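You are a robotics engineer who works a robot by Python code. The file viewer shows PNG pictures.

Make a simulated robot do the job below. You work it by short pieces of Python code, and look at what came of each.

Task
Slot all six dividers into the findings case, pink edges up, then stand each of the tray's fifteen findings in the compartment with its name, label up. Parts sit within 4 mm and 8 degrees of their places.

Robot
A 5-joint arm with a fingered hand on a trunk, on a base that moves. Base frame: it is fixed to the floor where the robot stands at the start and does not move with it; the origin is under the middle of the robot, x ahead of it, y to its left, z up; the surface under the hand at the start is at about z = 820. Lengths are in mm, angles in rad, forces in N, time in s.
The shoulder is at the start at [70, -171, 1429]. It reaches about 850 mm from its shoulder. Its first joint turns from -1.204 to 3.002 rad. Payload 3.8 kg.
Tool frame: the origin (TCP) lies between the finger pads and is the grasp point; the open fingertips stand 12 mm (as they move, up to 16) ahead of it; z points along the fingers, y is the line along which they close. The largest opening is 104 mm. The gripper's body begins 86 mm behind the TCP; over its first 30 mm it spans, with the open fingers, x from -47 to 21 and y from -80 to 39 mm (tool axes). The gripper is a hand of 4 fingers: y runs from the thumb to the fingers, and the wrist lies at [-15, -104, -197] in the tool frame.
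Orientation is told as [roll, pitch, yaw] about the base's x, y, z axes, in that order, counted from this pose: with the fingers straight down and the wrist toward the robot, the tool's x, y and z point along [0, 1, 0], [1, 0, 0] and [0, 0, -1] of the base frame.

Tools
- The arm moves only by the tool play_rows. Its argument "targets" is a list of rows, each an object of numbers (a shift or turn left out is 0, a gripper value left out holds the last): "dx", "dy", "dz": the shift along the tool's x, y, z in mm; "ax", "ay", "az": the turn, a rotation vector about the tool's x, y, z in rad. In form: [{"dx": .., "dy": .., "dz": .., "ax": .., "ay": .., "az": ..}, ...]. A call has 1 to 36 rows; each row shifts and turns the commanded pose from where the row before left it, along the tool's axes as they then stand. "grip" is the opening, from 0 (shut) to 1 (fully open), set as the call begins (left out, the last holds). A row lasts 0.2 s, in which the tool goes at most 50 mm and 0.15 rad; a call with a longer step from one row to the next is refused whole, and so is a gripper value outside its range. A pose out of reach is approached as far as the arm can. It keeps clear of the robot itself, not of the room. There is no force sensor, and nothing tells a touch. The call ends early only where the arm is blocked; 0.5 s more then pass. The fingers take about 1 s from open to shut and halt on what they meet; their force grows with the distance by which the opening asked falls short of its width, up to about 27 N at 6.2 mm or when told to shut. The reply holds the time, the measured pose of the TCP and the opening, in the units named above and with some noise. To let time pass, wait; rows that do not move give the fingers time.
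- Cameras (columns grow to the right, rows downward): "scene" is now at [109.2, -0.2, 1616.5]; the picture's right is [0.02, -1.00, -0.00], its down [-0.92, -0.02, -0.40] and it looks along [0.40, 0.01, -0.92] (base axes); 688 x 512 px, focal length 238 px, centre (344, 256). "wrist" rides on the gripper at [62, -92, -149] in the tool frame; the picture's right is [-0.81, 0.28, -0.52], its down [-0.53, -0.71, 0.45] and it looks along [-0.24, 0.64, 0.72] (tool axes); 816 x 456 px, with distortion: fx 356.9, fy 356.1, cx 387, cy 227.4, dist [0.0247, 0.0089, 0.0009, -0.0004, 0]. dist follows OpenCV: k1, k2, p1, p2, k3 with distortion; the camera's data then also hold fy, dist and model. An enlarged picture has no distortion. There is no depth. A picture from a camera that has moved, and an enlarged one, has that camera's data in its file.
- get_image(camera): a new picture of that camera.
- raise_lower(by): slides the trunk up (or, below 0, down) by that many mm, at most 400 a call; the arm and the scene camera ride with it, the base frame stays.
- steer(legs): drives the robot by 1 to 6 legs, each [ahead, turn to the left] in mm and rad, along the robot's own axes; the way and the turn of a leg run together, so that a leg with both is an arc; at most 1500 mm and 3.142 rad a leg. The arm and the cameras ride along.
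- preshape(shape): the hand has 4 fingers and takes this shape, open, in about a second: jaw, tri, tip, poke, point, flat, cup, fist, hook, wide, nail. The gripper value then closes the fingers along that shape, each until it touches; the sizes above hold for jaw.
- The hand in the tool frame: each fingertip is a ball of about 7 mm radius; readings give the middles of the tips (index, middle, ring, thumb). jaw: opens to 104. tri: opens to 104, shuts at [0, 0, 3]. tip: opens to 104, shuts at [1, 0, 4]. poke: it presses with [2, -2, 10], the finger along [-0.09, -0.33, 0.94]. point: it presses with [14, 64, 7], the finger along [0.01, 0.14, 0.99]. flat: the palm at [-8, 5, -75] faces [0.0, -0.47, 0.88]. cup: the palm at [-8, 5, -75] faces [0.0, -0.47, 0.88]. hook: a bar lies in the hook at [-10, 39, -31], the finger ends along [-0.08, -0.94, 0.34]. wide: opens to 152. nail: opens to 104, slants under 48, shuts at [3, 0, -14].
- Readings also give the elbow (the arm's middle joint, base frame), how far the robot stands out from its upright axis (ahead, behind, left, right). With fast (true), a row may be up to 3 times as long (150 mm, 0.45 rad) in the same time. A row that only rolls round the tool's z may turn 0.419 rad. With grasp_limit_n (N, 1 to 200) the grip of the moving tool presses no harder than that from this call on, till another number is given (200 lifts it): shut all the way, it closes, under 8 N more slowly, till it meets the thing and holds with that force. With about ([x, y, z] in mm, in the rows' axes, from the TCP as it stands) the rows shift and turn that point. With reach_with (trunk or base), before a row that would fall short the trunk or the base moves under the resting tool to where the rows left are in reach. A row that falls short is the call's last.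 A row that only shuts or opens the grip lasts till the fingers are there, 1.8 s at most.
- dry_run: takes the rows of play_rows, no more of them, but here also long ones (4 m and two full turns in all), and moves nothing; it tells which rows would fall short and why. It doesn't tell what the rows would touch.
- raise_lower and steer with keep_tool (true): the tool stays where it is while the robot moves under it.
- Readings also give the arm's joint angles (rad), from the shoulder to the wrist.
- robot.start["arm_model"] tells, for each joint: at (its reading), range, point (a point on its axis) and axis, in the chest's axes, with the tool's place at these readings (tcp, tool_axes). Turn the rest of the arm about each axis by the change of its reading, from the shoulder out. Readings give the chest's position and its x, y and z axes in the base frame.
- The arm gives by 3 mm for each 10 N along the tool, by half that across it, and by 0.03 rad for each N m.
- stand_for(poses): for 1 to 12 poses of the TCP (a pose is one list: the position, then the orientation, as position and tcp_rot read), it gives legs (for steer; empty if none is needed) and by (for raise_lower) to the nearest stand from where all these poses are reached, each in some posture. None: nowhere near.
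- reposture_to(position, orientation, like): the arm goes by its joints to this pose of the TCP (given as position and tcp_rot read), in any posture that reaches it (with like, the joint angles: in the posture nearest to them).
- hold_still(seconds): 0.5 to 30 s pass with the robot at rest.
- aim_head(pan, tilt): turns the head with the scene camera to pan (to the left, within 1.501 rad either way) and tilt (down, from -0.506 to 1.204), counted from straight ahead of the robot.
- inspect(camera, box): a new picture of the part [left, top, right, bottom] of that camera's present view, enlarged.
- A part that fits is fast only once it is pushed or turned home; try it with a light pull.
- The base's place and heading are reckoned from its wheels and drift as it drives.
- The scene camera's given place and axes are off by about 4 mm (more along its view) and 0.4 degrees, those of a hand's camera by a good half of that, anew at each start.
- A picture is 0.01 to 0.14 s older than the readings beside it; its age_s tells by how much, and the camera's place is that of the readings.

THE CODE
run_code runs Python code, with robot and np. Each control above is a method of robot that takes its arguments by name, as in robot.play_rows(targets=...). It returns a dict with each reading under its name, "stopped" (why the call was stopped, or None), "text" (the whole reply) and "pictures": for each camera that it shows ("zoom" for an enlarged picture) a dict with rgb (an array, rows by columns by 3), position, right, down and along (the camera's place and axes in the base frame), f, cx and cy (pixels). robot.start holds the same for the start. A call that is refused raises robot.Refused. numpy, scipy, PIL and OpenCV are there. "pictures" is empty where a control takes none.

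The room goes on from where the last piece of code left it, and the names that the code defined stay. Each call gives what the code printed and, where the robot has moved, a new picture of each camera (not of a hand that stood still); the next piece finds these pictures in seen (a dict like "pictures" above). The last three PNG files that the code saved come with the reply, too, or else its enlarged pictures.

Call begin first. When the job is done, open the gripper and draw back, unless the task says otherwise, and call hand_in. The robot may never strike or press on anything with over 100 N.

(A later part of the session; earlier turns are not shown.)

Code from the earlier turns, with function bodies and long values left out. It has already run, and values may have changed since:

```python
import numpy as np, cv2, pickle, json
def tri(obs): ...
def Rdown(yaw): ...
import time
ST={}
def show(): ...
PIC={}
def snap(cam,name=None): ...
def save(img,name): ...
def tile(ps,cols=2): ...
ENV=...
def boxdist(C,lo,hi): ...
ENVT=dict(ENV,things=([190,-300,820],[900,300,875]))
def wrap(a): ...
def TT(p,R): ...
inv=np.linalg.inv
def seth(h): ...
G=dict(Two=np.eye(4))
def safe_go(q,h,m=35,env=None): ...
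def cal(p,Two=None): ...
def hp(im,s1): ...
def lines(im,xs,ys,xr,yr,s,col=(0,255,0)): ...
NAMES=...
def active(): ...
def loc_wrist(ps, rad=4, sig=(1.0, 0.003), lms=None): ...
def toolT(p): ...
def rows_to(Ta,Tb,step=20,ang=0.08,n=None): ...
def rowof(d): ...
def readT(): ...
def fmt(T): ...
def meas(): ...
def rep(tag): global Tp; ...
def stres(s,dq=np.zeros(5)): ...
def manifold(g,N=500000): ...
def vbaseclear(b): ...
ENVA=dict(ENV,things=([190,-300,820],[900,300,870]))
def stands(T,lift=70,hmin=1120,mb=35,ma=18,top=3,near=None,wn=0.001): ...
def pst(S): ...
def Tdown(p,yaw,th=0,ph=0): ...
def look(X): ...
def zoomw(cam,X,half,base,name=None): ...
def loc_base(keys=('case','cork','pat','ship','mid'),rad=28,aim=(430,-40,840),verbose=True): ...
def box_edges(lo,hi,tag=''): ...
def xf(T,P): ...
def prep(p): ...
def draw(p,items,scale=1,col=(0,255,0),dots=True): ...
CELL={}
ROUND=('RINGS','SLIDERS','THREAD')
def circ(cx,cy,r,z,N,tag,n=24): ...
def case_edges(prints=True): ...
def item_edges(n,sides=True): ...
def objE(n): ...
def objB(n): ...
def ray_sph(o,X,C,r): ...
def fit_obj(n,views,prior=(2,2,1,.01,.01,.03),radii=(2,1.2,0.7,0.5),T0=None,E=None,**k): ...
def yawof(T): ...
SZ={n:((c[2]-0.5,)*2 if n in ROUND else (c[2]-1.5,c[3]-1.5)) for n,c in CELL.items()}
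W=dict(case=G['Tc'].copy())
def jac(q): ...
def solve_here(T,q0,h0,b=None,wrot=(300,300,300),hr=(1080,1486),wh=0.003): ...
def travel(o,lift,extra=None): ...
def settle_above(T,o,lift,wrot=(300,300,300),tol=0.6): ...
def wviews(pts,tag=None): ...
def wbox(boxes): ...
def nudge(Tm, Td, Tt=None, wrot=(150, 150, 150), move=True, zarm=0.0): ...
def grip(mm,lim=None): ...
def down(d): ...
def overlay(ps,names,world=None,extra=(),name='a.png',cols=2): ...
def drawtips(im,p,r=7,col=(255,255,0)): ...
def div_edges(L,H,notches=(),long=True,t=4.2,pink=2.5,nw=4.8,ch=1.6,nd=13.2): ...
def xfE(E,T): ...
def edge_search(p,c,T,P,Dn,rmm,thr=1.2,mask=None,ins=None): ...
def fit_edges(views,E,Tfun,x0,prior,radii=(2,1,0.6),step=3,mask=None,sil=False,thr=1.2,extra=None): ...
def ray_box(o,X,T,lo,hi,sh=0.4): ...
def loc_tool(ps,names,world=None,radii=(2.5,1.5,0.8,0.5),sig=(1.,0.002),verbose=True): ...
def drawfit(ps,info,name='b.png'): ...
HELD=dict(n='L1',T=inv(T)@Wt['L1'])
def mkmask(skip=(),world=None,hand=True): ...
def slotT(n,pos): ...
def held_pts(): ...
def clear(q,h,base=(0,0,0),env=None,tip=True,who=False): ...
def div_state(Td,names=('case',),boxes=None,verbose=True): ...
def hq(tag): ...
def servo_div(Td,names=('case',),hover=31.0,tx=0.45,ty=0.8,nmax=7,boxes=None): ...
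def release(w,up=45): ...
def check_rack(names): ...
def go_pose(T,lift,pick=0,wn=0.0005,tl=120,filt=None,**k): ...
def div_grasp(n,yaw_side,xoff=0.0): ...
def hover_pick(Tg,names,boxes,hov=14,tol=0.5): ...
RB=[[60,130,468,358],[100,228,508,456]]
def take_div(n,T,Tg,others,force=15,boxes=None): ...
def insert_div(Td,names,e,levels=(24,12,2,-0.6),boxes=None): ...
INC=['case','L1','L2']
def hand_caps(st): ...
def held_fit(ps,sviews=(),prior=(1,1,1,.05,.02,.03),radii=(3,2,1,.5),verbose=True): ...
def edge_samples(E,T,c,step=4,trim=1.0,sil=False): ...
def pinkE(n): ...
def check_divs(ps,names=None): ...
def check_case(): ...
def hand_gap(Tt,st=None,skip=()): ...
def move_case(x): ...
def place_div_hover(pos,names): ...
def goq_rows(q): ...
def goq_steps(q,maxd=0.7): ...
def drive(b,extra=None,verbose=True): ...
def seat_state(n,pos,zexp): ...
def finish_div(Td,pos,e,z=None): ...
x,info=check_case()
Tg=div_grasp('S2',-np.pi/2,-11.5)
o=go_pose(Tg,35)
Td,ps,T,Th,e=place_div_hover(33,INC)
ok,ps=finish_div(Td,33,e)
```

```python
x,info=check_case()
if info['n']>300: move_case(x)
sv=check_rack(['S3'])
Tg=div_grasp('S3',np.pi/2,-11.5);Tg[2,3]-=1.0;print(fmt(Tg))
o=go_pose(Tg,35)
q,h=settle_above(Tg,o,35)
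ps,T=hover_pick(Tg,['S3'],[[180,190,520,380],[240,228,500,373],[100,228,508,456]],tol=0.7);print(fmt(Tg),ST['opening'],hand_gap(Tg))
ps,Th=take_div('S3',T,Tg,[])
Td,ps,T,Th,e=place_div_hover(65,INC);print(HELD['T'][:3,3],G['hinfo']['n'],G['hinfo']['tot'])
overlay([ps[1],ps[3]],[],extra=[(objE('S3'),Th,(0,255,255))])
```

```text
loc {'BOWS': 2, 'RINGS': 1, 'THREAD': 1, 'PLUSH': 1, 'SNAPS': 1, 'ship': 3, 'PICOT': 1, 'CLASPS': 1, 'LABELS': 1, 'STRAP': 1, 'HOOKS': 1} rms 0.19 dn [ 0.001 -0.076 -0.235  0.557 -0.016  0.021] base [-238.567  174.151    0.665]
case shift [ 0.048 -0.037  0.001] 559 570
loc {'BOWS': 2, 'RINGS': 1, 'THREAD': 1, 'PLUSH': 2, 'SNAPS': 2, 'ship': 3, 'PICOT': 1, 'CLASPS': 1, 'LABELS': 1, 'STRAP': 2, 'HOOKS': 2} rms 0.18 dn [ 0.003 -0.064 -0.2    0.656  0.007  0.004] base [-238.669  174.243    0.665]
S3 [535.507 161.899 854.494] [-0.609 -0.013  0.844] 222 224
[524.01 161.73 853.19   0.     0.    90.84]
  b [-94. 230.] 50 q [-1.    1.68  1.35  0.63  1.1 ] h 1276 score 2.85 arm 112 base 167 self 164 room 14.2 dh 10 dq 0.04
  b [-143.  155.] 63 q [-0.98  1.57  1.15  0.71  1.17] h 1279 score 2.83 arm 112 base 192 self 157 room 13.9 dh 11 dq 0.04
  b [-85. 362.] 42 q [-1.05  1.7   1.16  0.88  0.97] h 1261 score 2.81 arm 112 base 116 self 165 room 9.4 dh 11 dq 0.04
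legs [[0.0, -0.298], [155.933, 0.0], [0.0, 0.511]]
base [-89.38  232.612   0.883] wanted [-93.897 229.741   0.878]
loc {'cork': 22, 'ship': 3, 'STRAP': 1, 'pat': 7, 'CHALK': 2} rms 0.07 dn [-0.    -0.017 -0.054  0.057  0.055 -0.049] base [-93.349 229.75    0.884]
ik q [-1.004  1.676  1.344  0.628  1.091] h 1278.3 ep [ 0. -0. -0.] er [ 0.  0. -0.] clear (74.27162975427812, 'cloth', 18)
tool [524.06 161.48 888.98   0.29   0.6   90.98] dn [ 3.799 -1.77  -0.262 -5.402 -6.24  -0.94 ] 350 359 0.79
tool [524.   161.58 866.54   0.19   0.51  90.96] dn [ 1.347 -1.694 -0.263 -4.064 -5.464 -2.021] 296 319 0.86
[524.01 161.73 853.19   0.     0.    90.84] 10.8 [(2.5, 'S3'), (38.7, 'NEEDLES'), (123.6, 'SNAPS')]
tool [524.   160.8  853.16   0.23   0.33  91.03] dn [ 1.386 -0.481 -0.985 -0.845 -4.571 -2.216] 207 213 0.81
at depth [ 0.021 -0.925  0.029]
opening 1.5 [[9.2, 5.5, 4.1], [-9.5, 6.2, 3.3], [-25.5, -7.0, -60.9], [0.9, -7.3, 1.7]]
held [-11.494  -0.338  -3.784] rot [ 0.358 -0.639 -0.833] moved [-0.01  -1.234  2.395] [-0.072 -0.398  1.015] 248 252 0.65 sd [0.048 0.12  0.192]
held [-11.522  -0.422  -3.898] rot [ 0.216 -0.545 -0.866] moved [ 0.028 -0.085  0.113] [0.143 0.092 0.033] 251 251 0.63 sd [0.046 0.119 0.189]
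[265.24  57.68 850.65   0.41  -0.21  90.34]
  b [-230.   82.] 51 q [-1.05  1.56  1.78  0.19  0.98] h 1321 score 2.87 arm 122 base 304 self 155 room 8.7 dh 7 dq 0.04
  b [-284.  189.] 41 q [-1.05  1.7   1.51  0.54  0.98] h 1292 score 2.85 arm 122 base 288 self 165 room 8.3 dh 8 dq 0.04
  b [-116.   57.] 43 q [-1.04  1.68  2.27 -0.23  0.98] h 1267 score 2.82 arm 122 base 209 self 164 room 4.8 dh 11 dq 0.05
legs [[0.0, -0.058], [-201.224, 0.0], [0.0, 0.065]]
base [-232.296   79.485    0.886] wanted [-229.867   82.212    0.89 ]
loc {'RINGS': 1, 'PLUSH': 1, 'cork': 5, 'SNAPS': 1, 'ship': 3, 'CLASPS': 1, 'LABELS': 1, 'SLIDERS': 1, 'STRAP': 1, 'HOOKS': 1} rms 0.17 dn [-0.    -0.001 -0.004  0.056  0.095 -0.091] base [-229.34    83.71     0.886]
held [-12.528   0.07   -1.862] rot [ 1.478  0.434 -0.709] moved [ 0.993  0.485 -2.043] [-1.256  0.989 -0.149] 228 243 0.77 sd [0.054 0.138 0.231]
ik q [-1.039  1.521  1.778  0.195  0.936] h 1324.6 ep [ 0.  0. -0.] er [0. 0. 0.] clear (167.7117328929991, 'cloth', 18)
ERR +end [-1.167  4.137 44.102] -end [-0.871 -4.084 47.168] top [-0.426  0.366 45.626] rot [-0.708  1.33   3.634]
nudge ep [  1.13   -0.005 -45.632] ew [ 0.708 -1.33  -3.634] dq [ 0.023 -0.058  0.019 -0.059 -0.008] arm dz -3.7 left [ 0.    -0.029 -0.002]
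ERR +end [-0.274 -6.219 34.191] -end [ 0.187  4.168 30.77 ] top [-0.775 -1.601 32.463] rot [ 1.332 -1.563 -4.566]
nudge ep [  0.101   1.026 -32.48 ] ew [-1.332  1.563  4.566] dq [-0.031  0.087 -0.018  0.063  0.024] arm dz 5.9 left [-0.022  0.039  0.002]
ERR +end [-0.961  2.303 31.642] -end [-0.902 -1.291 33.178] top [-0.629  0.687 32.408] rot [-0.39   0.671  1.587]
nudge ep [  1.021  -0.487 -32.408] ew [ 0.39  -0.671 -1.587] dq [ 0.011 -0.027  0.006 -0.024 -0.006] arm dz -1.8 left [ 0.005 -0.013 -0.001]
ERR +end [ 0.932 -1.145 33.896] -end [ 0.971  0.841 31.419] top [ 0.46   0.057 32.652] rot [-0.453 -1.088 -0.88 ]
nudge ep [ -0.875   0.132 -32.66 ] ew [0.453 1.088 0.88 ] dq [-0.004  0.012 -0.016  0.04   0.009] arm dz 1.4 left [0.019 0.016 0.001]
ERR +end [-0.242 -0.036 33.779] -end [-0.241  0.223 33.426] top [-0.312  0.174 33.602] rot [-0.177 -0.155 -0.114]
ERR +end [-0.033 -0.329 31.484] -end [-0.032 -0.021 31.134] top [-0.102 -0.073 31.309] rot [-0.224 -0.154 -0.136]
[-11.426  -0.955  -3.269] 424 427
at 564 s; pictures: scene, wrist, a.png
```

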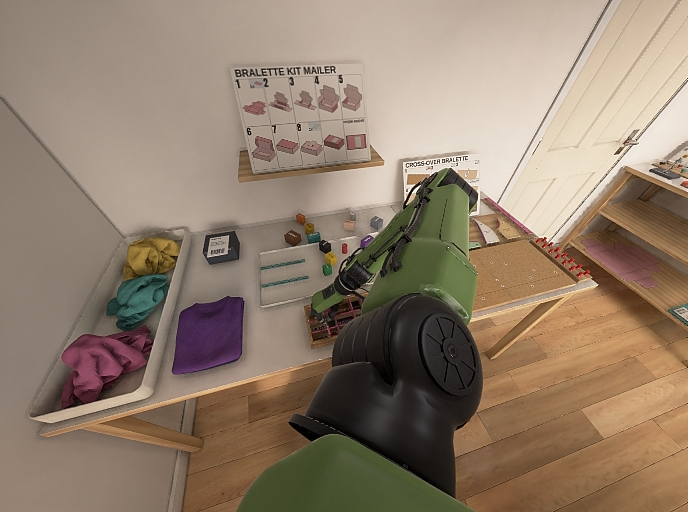

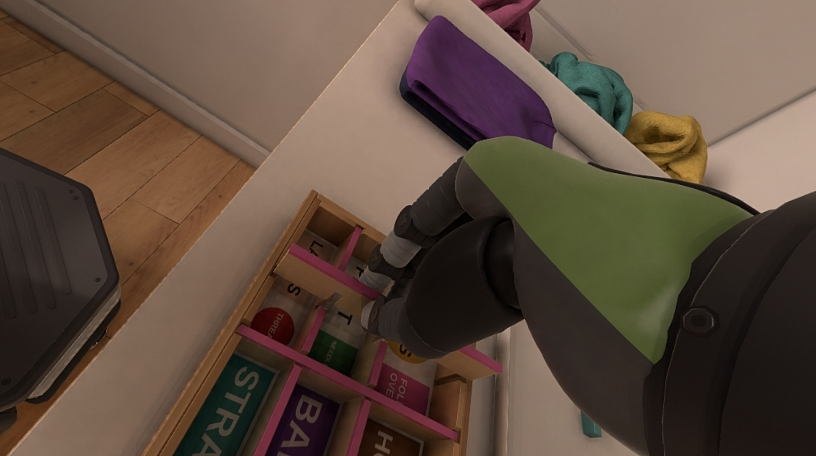

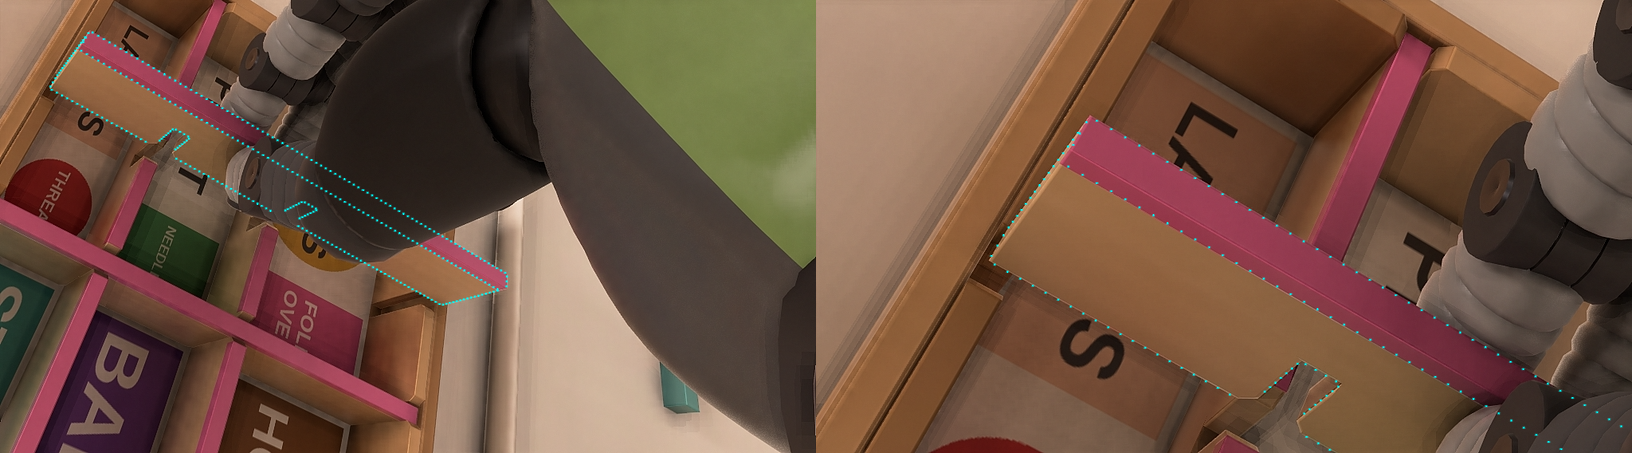

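```python
ok,ps=finish_div(Td,65,e);print(ok);save(ps[2],'a.png')
```

```text
ERR +end [ 0.681  0.264 24.536] -end [ 0.683  0.43  23.956] top [ 0.566  0.536 24.245] rot [-0.417 -0.256 -0.074]
seat S3 [-0.178 -0.254] z ends [17.484 17.803] 168 168
seat S3 [ 0.114 -0.297] z ends [8.908 8.274] 157 167
seat S3 [-0.73  -0.296] z ends [3.527 3.303] 164 168
tool [264.92  57.15 895.83  -0.05  -1.41  90.7 ] dn [-0.123 -1.27   0.893  0.399  3.224 -1.914] 651 659 0.8
L1 dx -0.01 dy 0.09 z at ends 0.37 -0.77 108 108
L2 dx 0.16 dy -0.21 z at ends -0.77 -0.04 267 267
S1 dx 0.00 dy 0.00 z at ends 0.00 0.00 0 0
S4 dx 0.00 dy 0.00 z at ends 0.00 0.00 0 0
S2 dx -0.00 dy -0.31 z at ends -0.74 -0.30 167 167
S3 dx 0.00 dy -0.14 z at ends -0.18 0.07 115 115
True
at 572 s; pictures: scene, wrist, a.png
```

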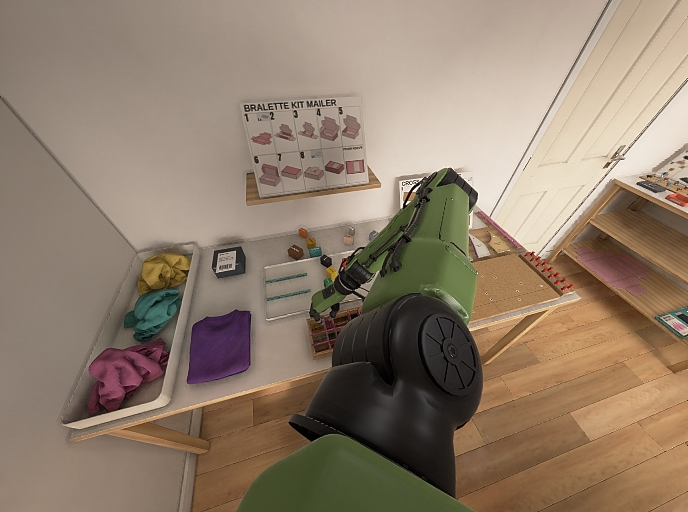

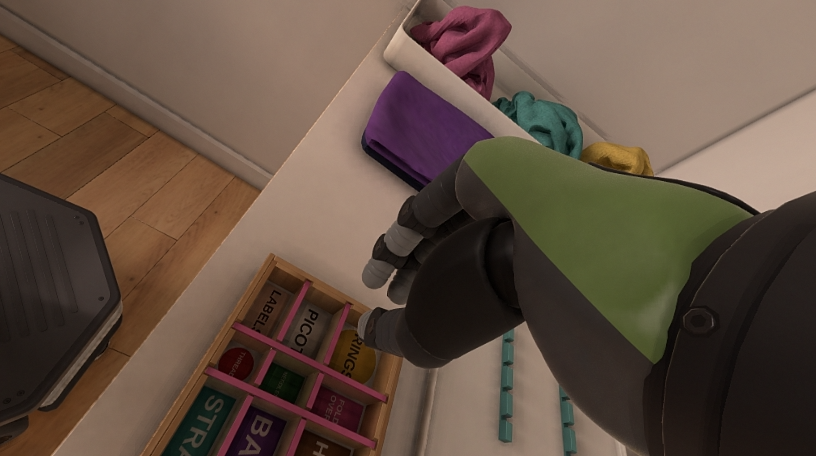

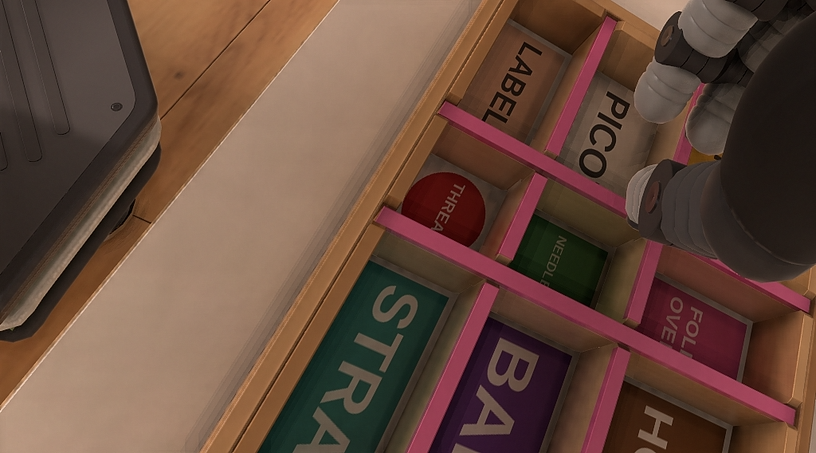

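```python
x,info=check_case()
if info['n']>300: move_case(x)
def hand_model(shape,w):
    # spheres in the tool frame for an opening w
    C=[];r=[]
    def seg(a,b,ra,rb,st=3):
        a,b=np.array(a,float),np.array(b,float)
        for t in np.linspace(0,1,max(2,int(np.linalg.norm(b-a)/st))): C.append(a*(1-t)+b*t);r.append(ra*(1-t)+rb*t)
    for fx in ((8.8,-8.8) if shape=='tri' else (0.3,)):
        t=np.array([fx,w/2+6.6,3.8]);k=t+[0,10.8,-12.4];m=t+[0,20.5-0.11*w,-37]
        seg(t,k,7.2,8.2);seg(k,m,8.2,9);seg(m,[fx,31,-78],9,11);C.append(t+[0,5.3,6.2]);r.append(2.6)
    t=np.array([0,-w/2-7.6,3.2]);k=t+[0,-9,-18.3];m=t+[0,-24.5+0.26*w,-52]
    seg(t,k,7.7,9.3);seg(k,m,9.3,12);seg(m,[3,-20,-98],15,20);C.append(t+[0,-5.5,5.8]);r.append(2.6)
    for fx in ((-25,) if shape=='tri' else (-9,-25)):
        seg([fx,0,-38],[fx,24,-34],9,10);seg([fx,24,-34],[fx,31,-78],10,11)
    return np.array(C),np.array(r)
def objdist(n,Tn,C):
    Cl=xf(inv(Tn),C)
    if n in ROUND:
        d=np.c_[np.hypot(Cl[:,0],Cl[:,1])-SZ[n][0]/2,np.abs(Cl[:,2]+20)-20];return np.linalg.norm(np.maximum(d,0),axis=1)+np.minimum(d.max(1),0)
    return np.min([boxdist(Cl,lo,hi) for lo,hi in objB(n)],axis=0)
def cellT(n): return W['case']@TT([CELL[n][0],CELL[n][1],40],np.eye(3))
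DEPTH=4.5
def graspT(a,depth=None): return TT([0,0,3.5-(depth or DEPTH)],Rdown(a))   # tool in the item frame
def gwidth(n,a): return SZ[n][0] if (n in ROUND or abs(np.cos(a))>0.7) else SZ[n][1]
def gface(n,a): return SZ[n][1] if abs(np.cos(a))>0.7 else SZ[n][0]
def lift_needed(n,a,shape,m,Tm,depth=None,marg=0.6):
    C,r=hand_model(shape,gwidth(n,a)+4);C2,r2=hand_model(shape,gwidth(n,a)-2);C=xf(cellT(n)@graspT(a,depth),np.vstack([C,C2]));r=np.r_[r,r2]
    for z in np.arange(0,25,0.5):
        if (objdist(m,Tm,C+[0,0,z])-r).min()>marg: return z
    return 25
OPT={};t=time.time();_sc={}
def sscore(T,key):
    if key not in _sc:
        S=stands(T,60,top=1);_sc[key]=S[0]['score'] if S else -9
    return _sc[key]
for n in NAMES:
    OPT[n]=[]
    for k in (range(8) if n in ROUND else range(0,8,2)):
        a=wrap(k*np.pi/4);shape='tip' if (k%2 or (n not in ROUND and gface(n,a)<26)) else 'tri'
        Tg=W[n]@graspT(a);sp=sscore(Tg,(n,k,'p'));sl=sscore(cellT(n)@graspT(a),(n,k,'l'))
        C,r=hand_model(shape,gwidth(n,a)+9);C=xf(Tg,C)
        conf={m:float((objdist(m,W[m],C)-r).min()) for m in NAMES if m!=n};conf={m:round(d,1) for m,d in conf.items() if d<4}
        base=max(lift_needed(n,a,shape,m,W[m]) for m in INC)
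        lifts={m:lift_needed(n,a,shape,m,cellT(m)) for m in NAMES if m!=n and np.hypot(CELL[m][0]-CELL[n][0],CELL[m][1]-CELL[n][1])<85};lifts={m:z for m,z in lifts.items() if z>base}
        OPT[n].append(dict(k=k,a=a,shape=shape,sp=sp,sl=sl,conf=conf,base=base,lifts=lifts))
        print(n,k*45,shape,'pick yaw %.0f'%np.degrees(wrap(yawof(W[n])+a)),'sp %.1f sl %.1f'%(sp,sl),conf,base,{m:float(z) for m,z in lifts.items()})
print(time.time()-t)
```

```text
loc {'BOWS': 2, 'RINGS': 1, 'PLUSH': 1, 'cork': 5, 'SNAPS': 1, 'ship': 3, 'CLASPS': 1, 'LABELS': 1, 'SLIDERS': 1, 'STRAP': 1, 'HOOKS': 1} rms 0.17 dn [ 0.001 -0.088 -0.282  0.647  0.034 -0.027] base [-228.871   81.97     0.886]
case shift [-0.22   0.268 -0.003] 264 317
RINGS 0 tri pick yaw 108 sp -9.0 sl 3.0 {} 2.5 {'PICOT': 13.5}
RINGS 45 tip pick yaw 153 sp -9.0 sl 3.0 {} 2.5 {'FOLD': 3.5}
RINGS 90 tri pick yaw -162 sp -9.0 sl 3.0 {'STRAP': 2.3} 2.5 {'FOLD': 13.5}
RINGS 135 tip pick yaw -117 sp -9.0 sl 3.0 {} 2.5 {'FOLD': 3.5, 'PICOT': 3.0}
RINGS 180 tri pick yaw -72 sp -9.0 sl 2.3 {} 1.0 {'PICOT': 14.5}
RINGS 225 tip pick yaw -27 sp 2.3 sl 2.6 {} 1.5 {'FOLD': 3.5, 'PICOT': 2.0, 'NEEDLES': 2.5}
RINGS 270 tri pick yaw 18 sp 2.3 sl 2.8 {} 1.0 {'FOLD': 14.5}
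RINGS 315 tip pick yaw 63 sp 1.9 sl 2.9 {} 2.5 {}
FOLD 0 tip pick yaw 110 sp 3.0 sl 3.0 {} 2.5 {'NEEDLES': 13.5}
FOLD 90 tri pick yaw -160 sp 2.7 sl 3.0 {} 0.0 {'RINGS': 14.5, 'HOOKS': 13.5}
FOLD 180 tip pick yaw -70 sp 2.9 sl 2.3 {} 1.0 {'NEEDLES': 14.5}
FOLD 270 tri pick yaw 20 sp 3.0 sl 2.8 {} 0.0 {'RINGS': 13.5, 'HOOKS': 14.5}
HOOKS 0 tri pick yaw -49 sp 2.4 sl 3.0 {} 2.5 {'BAND': 13.5}
HOOKS 90 tri pick yaw 41 sp 2.4 sl 3.0 {} 0.0 {'FOLD': 14.5, 'PLUSH': 13.5}
HOOKS 180 tri pick yaw 131 sp -9.0 sl 2.3 {} 1.0 {'BAND': 14.5}
HOOKS 270 tri pick yaw -139 sp -9.0 sl 2.8 {} 0.0 {'FOLD': 13.5, 'PLUSH': 14.5}
PLUSH 0 tri pick yaw -142 sp 1.6 sl 3.0 {} 2.5 {'SLIDERS': 13.5}
PLUSH 90 tri pick yaw -52 sp 2.8 sl 3.0 {} 0.0 {'HOOKS': 14.5, 'BOWS': 13.5}
PLUSH 180 tri pick yaw 38 sp 3.0 sl 2.3 {} 1.0 {'SLIDERS': 14.5}
PLUSH 270 tri pick yaw 128 sp 1.7 sl 2.9 {} 0.0 {'HOOKS': 13.5, 'BOWS': 14.5}
BOWS 0 tri pick yaw -146 sp -9.0 sl 3.0 {} 2.5 {'SNAPS': 13.5}
BOWS 90 tri pick yaw -56 sp 2.1 sl 3.0 {} 1.0 {'PLUSH': 14.5}
BOWS 180 tri pick yaw 34 sp 2.7 sl 2.4 {} 1.0 {'SNAPS': 14.5}
BOWS 270 tri pick yaw 124 sp -9.0 sl 2.9 {} 2.5 {'PLUSH': 13.5}
PICOT 0 tri pick yaw -42 sp 2.9 sl 3.0 {} 0.0 {'RINGS': 14.5, 'LABELS': 13.5}
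PICOT 90 tri pick yaw 48 sp 3.0 sl 3.0 {} 2.5 {'NEEDLES': 13.5}
PICOT 180 tri pick yaw 138 sp 3.0 sl 2.3 {} 0.0 {'RINGS': 13.5, 'LABELS': 14.5}
PICOT 270 tri pick yaw -132 sp 2.8 sl 2.8 {} 1.0 {'NEEDLES': 14.5}
NEEDLES 0 tip pick yaw 104 sp 3.0 sl 3.0 {} 0.0 {'FOLD': 14.5, 'THREAD': 13.5}
NEEDLES 90 tri pick yaw -166 sp 2.1 sl 3.0 {} 0.0 {'PICOT': 14.5, 'BAND': 13.5}
NEEDLES 180 tip pick yaw -76 sp 2.8 sl 2.3 {} 0.0 {'FOLD': 13.5, 'THREAD': 14.5}
NEEDLES 270 tri pick yaw 14 sp 3.0 sl 2.8 {} 0.0 {'PICOT': 13.5, 'BAND': 14.5}
BAND 0 tri pick yaw 28 sp 3.0 sl 3.0 {} 0.0 {'HOOKS': 14.5, 'STRAP': 13.5}
BAND 90 tri pick yaw 118 sp 2.3 sl 3.0 {} 0.0 {'NEEDLES': 14.5, 'SLIDERS': 13.5}
BAND 180 tri pick yaw -152 sp -9.0 sl 2.3 {} 0.0 {'HOOKS': 13.5, 'STRAP': 14.5}
BAND 270 tri pick yaw -62 sp 2.8 sl 2.9 {} 0.0 {'NEEDLES': 13.5, 'SLIDERS': 14.5}
SLIDERS 0 tri pick yaw 130 sp -9.0 sl 3.0 {} 0.0 {'PLUSH': 14.5, 'CHALK': 13.5}
SLIDERS 45 tip pick yaw 175 sp -9.0 sl 3.0 {} 0.5 {'HOOKS': 5.5, 'PLUSH': 8.0, 'BAND': 5.5, 'SNAPS': 8.5, 'CHALK': 9.0, 'CLASPS': 4.5}
SLIDERS 90 tri pick yaw -140 sp -9.0 sl 3.0 {} 0.0 {'BAND': 14.5, 'SNAPS': 13.5}
SLIDERS 135 tip pick yaw -95 sp -9.0 sl 3.0 {} 0.5 {'PLUSH': 9.5, 'BOWS': 5.0, 'BAND': 4.0, 'SNAPS': 8.5, 'STRAP': 5.0, 'CHALK': 8.0}
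SLIDERS 180 tri pick yaw -50 sp -9.0 sl 2.3 {} 0.0 {'PLUSH': 13.5, 'CHALK': 14.5}
SLIDERS 225 tip pick yaw -5 sp -9.0 sl 2.7 {} 0.5 {'HOOKS': 4.5, 'PLUSH': 9.5, 'BAND': 6.5, 'SNAPS': 7.5, 'CHALK': 6.5, 'CLASPS': 5.5}
SLIDERS 270 tri pick yaw 40 sp -9.0 sl 2.9 {} 0.0 {'BAND': 13.5, 'SNAPS': 14.5}
SLIDERS 315 tip pick yaw 85 sp -9.0 sl 2.9 {} 0.5 {'PLUSH': 9.0, 'BOWS': 5.5, 'BAND': 6.5, 'SNAPS': 6.0, 'STRAP': 3.5, 'CHALK': 9.0}
SNAPS 0 tri pick yaw 116 sp 2.7 sl 3.0 {} 0.0 {'BOWS': 14.5, 'CLASPS': 13.5}
SNAPS 90 tri pick yaw -154 sp 2.0 sl 3.0 {} 1.0 {'SLIDERS': 14.5}
SNAPS 180 tri pick yaw -64 sp 2.8 sl 2.4 {} 0.0 {'BOWS': 13.5, 'CLASPS': 14.5}
SNAPS 270 tri pick yaw 26 sp 3.0 sl 2.9 {'PLUSH': 1.9} 2.5 {'SLIDERS': 13.5}
LABELS 0 tri pick yaw 149 sp -9.0 sl 3.0 {} 1.0 {'PICOT': 14.5}
LABELS 90 tip pick yaw -121 sp 0.7 sl 3.0 {} 2.5 {'THREAD': 13.5}
LABELS 180 tri pick yaw -31 sp 2.4 sl 2.3 {} 2.5 {'PICOT': 13.5}
LABELS 270 tip pick yaw 59 sp -9.0 sl 2.8 {} 1.0 {'THREAD': 14.5}
THREAD 0 tri pick yaw -1 sp 3.0 sl 3.0 {} 1.0 {'NEEDLES': 14.5}
THREAD 45 tip pick yaw 44 sp 3.0 sl 3.0 {} 1.5 {'PICOT': 6.0, 'NEEDLES': 9.0, 'LABELS': 9.0, 'STRAP': 9.0}
THREAD 90 tri pick yaw 89 sp 2.7 sl 3.0 {} 0.0 {'LABELS': 14.5, 'STRAP': 13.5}
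THREAD 135 tip pick yaw 134 sp -9.0 sl 3.0 {} 2.5 {'NEEDLES': 10.0, 'BAND': 5.5, 'LABELS': 7.5, 'STRAP': 9.0}
THREAD 180 tri pick yaw 179 sp -9.0 sl 2.3 {} 2.5 {'NEEDLES': 13.5}
THREAD 225 tip pick yaw -136 sp 2.1 sl 2.6 {} 2.5 {'PICOT': 11.0, 'NEEDLES': 10.0, 'LABELS': 9.0, 'STRAP': 8.5}
THREAD 270 tri pick yaw -91 sp 2.8 sl 2.8 {} 0.0 {'LABELS': 13.5, 'STRAP': 14.5}
THREAD 315 tip pick yaw -46 sp 2.8 sl 2.9 {} 1.5 {'NEEDLES': 10.0, 'BAND': 6.0, 'LABELS': 9.0, 'STRAP': 7.0}
STRAP 0 tri pick yaw 4 sp 2.9 sl 3.0 {'RINGS': 3.1} 1.5 {'BAND': 14.5}
STRAP 90 tip pick yaw 94 sp 1.9 sl 3.0 {} 0.0 {'THREAD': 14.5, 'CHALK': 13.5}
STRAP 180 tri pick yaw -176 sp -9.0 sl 2.3 {} 2.5 {'BAND': 13.5}
STRAP 270 tip pick yaw -86 sp -9.0 sl 2.9 {} 0.0 {'THREAD': 13.5, 'CHALK': 14.5}
CHALK 0 tri pick yaw 56 sp 3.0 sl 3.0 {} 1.0 {'SLIDERS': 14.5}
CHALK 90 tip pick yaw 146 sp 3.0 sl 3.0 {} 0.0 {'STRAP': 14.5, 'CLASPS': 13.5}
CHALK 180 tri pick yaw -124 sp 2.8 sl 2.3 {} 2.5 {'SLIDERS': 13.5}
CHALK 270 tip pick yaw -34 sp 3.0 sl 2.9 {} 0.0 {'STRAP': 13.5, 'CLASPS': 14.5}
CLASPS 0 tri pick yaw -46 sp -9.0 sl 3.0 {} 1.0 {'SNAPS': 14.5}
CLASPS 90 tip pick yaw 44 sp -9.0 sl 3.0 {} 1.0 {'CHALK': 14.5}
CLASPS 180 tri pick yaw 134 sp -9.0 sl 2.4 {} 2.5 {'SNAPS': 13.5}
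CLASPS 270 tip pick yaw -136 sp -9.0 sl 2.9 {} 2.5 {'CHALK': 13.5}
168.1098382472992
at 572 s; pictures: 1231_zoom.png, 1232_zoom.png, 1233_zoom.png
```

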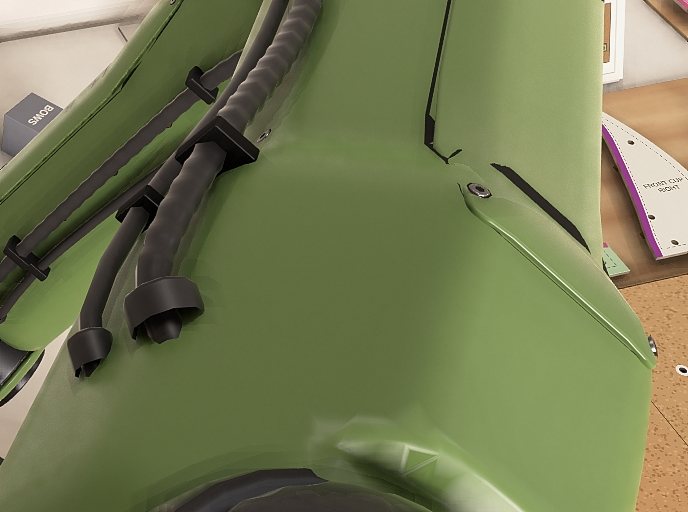

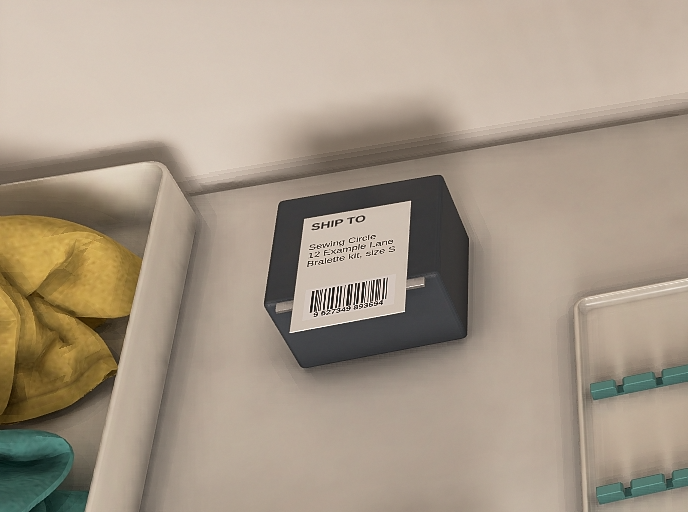

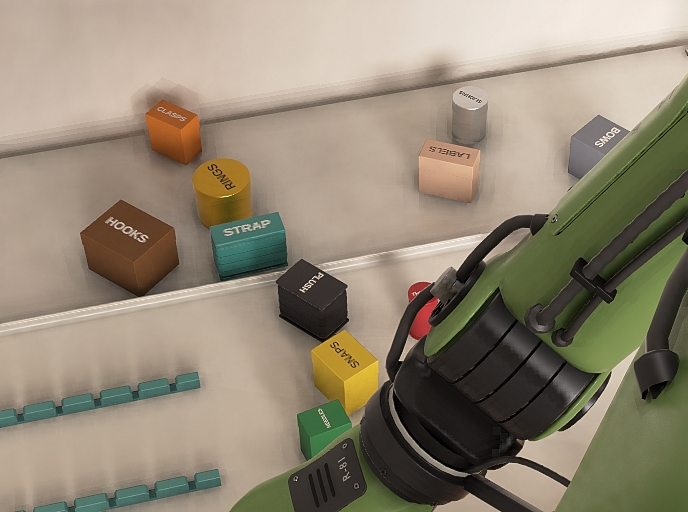

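```python
U=cal(PIC['under']);R0p=cal(dict(PIC['R0'],Two=PIC['D0']['Two']));A2c=cal(PIC['A2'])
print('left foot',tri([(U,301.5,138),(R0p,209,20)]),'right foot',tri([(U,381,139),(R0p,473,48)]))
print('shelf',tri([(U,279,115),(A2c,221,114),(cal(PIC['A1']),252,177)]),tri([(U,405,116),(A2c,461,115),(cal(PIC['A1']),431,176)]))
print('shelf low',tri([(U,280,120),(A2c,222,123)]))
down(-30)
show()
safe_go(np.array([0.0,0.5,2.2,-0.5,0.0]),1200);show()
look([800,0,1150]);b=snap('scene')
ps=[zoomw('scene',[850,170,1120],57.3,b),zoomw('scene',[850,-170,1120],57.3,b)]
save(tile(ps),'a.png');BR1=ps
```

```text
left foot (array([ 922.279,  209.577, 1059.078]), [2.2845008675264036, 2.2845008675263503]) right foot (array([ 906.512, -203.235, 1060.067]), [0.32641774186574435, 0.32641774186615247])
shelf (array([ 676.303,  255.866, 1179.69 ]), [2.517642509639694, 1.6302743767341314, 1.3212893789655495]) (array([ 685.349, -260.184, 1178.881]), [2.5562937479029197, 2.2452264888268836, 1.4056759844032083])
shelf low (array([ 665.158,  254.373, 1164.551]), [0.5206980303034845, 0.5206980303033971])
t 572.9 p [251.7, 46.1, 1007.5] rpy [0.005, -0.026, 1.559] open 9.6 q [-1.042  1.536  1.773  0.211  0.955] h 1477.2 base [-240.4, 83.5, 0.865]
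refused at [ 0.   0.5  2.2 -0.5  0. ] -> rows
rows joint error [-0.005  0.001 -0.004  0.008 -0.003]
t 581.4 p [324.8, 349.2, 1014.3] rpy [-0.841, -0.865, 1.569] open 9.6 q [-0.002  0.503  2.196 -0.492  0.   ] h 1200.4 base [-240.4, 83.5, 0.865]
at 583 s; pictures: scene, wrist, a.png
```

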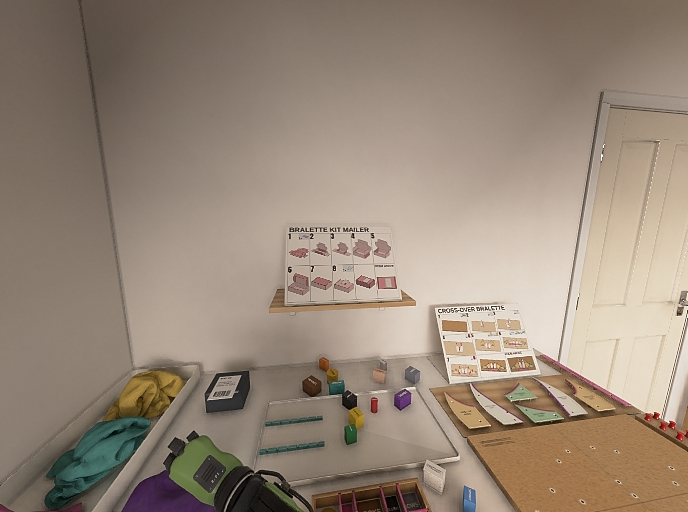

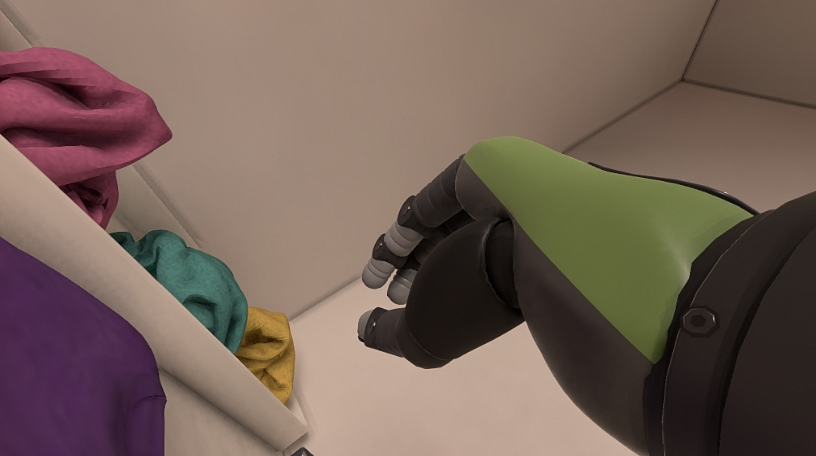

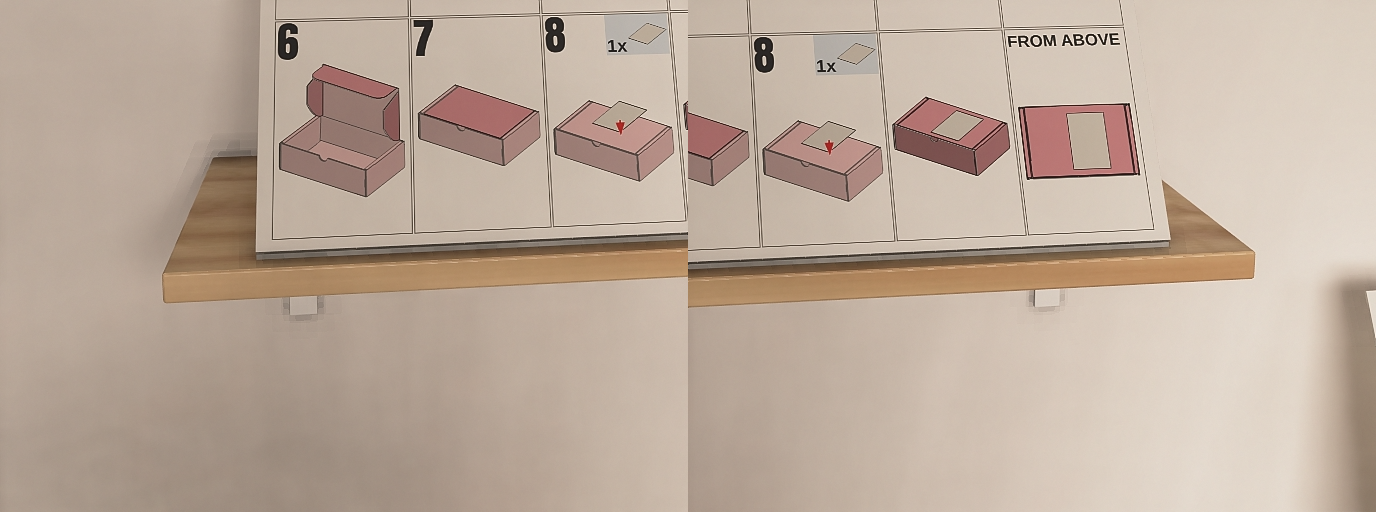

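```python
seth(1380)
sv=loc_base(rad=5,keys=('case','cork','pat','ship','mid'))
x,info=check_case()
if info['n']>300: move_case(x)
ENV.update(shelf=([668,-272,1153],[930,270,1480]),br1=([895,190,1050],[930,225,1160]),br2=([895,-220,1050],[930,-185,1160]),wall=([903,-1500,0],[1200,1000,2500]))
ENVT.update(ENV);ENVA.update(ENV)
src=open('/workdir/lib9.py').read()
i=src.index('def stands');j=src.index('def pst')
fn=src[i:j].replace("near=None,wn=0.001):","near=None,wn=0.001,up=0):").replace("    J=np.zeros((len(m),6,6))","    if up: ac=np.minimum(ac,np.min([(boxdist(W+[0,0,up],*ENVA[k]).reshape(len(m),-1)-r).min(1) for k in ('shelf',)],axis=0))\n    J=np.zeros((len(m),6,6))")
exec(fn);open('/workdir/lib14.py','w').write(fn)
for n in ('CLASPS','SLIDERS','RINGS','LABELS','BOWS','HOOKS','STRAP'):
    for op in OPT[n]:
        yw=wrap(yawof(W[n])+op['a'])
        if abs(yw)>1.8: continue
        out=[]
        for up in (22,55):
            S=stands(W[n]@graspT(op['a']),60,top=1,up=up,mb=25,ma=10);out.append('%.1f(a%.0f b%.0f h%.0f)'%(S[0]['score'],S[0]['ac'],S[0]['bc'],S[0]['h']) if S else '-')
        print(n,op['k']*45,'yaw %.0f'%np.degrees(yw),out)
```

```text
loc {'BOWS': 2, 'RINGS': 1, 'THREAD': 1, 'PLUSH': 1, 'cork': 18, 'SNAPS': 1, 'BAND': 1, 'ship': 2, 'PICOT': 1, 'CLASPS': 1, 'LABELS': 1, 'STRAP': 1, 'pat': 7, 'CHALK': 1, 'HOOKS': 1} rms 0.11 dn [-0.001  0.008  0.02   0.065  0.125 -0.132] base [-229.338   83.335    0.886]
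loc {'BOWS': 2, 'RINGS': 1, 'THREAD': 1, 'PLUSH': 1, 'cork': 18, 'SNAPS': 1, 'BAND': 1, 'ship': 2, 'PICOT': 1, 'CLASPS': 1, 'LABELS': 1, 'SLIDERS': 1, 'STRAP': 1, 'pat': 7, 'CHALK': 1, 'HOOKS': 1} rms 0.12 dn [-0.001  0.01   0.026  0.082  0.11  -0.116] base [-229.355   83.323    0.886]
case shift [0.185 0.635 0.001] 131 151
CLASPS 0 yaw -46 ['1.5(a11 b54 h1252)', '-']
CLASPS 90 yaw 44 ['-', '-']
SLIDERS 135 yaw -95 ['0.3(a10 b29 h1223)', '-']
SLIDERS 180 yaw -50 ['1.8(a11 b90 h1267)', '-']
SLIDERS 225 yaw -5 ['1.8(a12 b91 h1283)', '-']
SLIDERS 270 yaw 40 ['1.2(a17 b39 h1268)', '-']
SLIDERS 315 yaw 85 ['-', '-']
RINGS 180 yaw -72 ['1.7(a12 b90 h1274)', '-']
RINGS 225 yaw -27 ['2.1(a18 b95 h1344)', '-']
RINGS 270 yaw 18 ['2.0(a12 b111 h1193)', '-']
RINGS 315 yaw 63 ['-', '-']
LABELS 180 yaw -31 ['2.1(a19 b91 h1343)', '-']
LABELS 270 yaw 59 ['0.7(a10 b121 h1128)', '-']
BOWS 90 yaw -56 ['2.1(a18 b139 h1339)', '-']
BOWS 180 yaw 34 ['2.7(a54 b93 h1269)', '2.5(a42 b93 h1269)']
HOOKS 0 yaw -49 ['2.1(a22 b126 h1339)', '-']
HOOKS 90 yaw 41 ['2.2(a19 b111 h1252)', '-']
STRAP 0 yaw 4 ['2.6(a45 b91 h1301)', '2.3(a25 b91 h1301)']
STRAP 90 yaw 94 ['-', '-']
STRAP 270 yaw -86 ['2.0(a15 b132 h1317)', '-']
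at 587 s; pictures: scene, wrist, 1255_zoom.png, 1256_zoom.png, 1257_zoom.png
```

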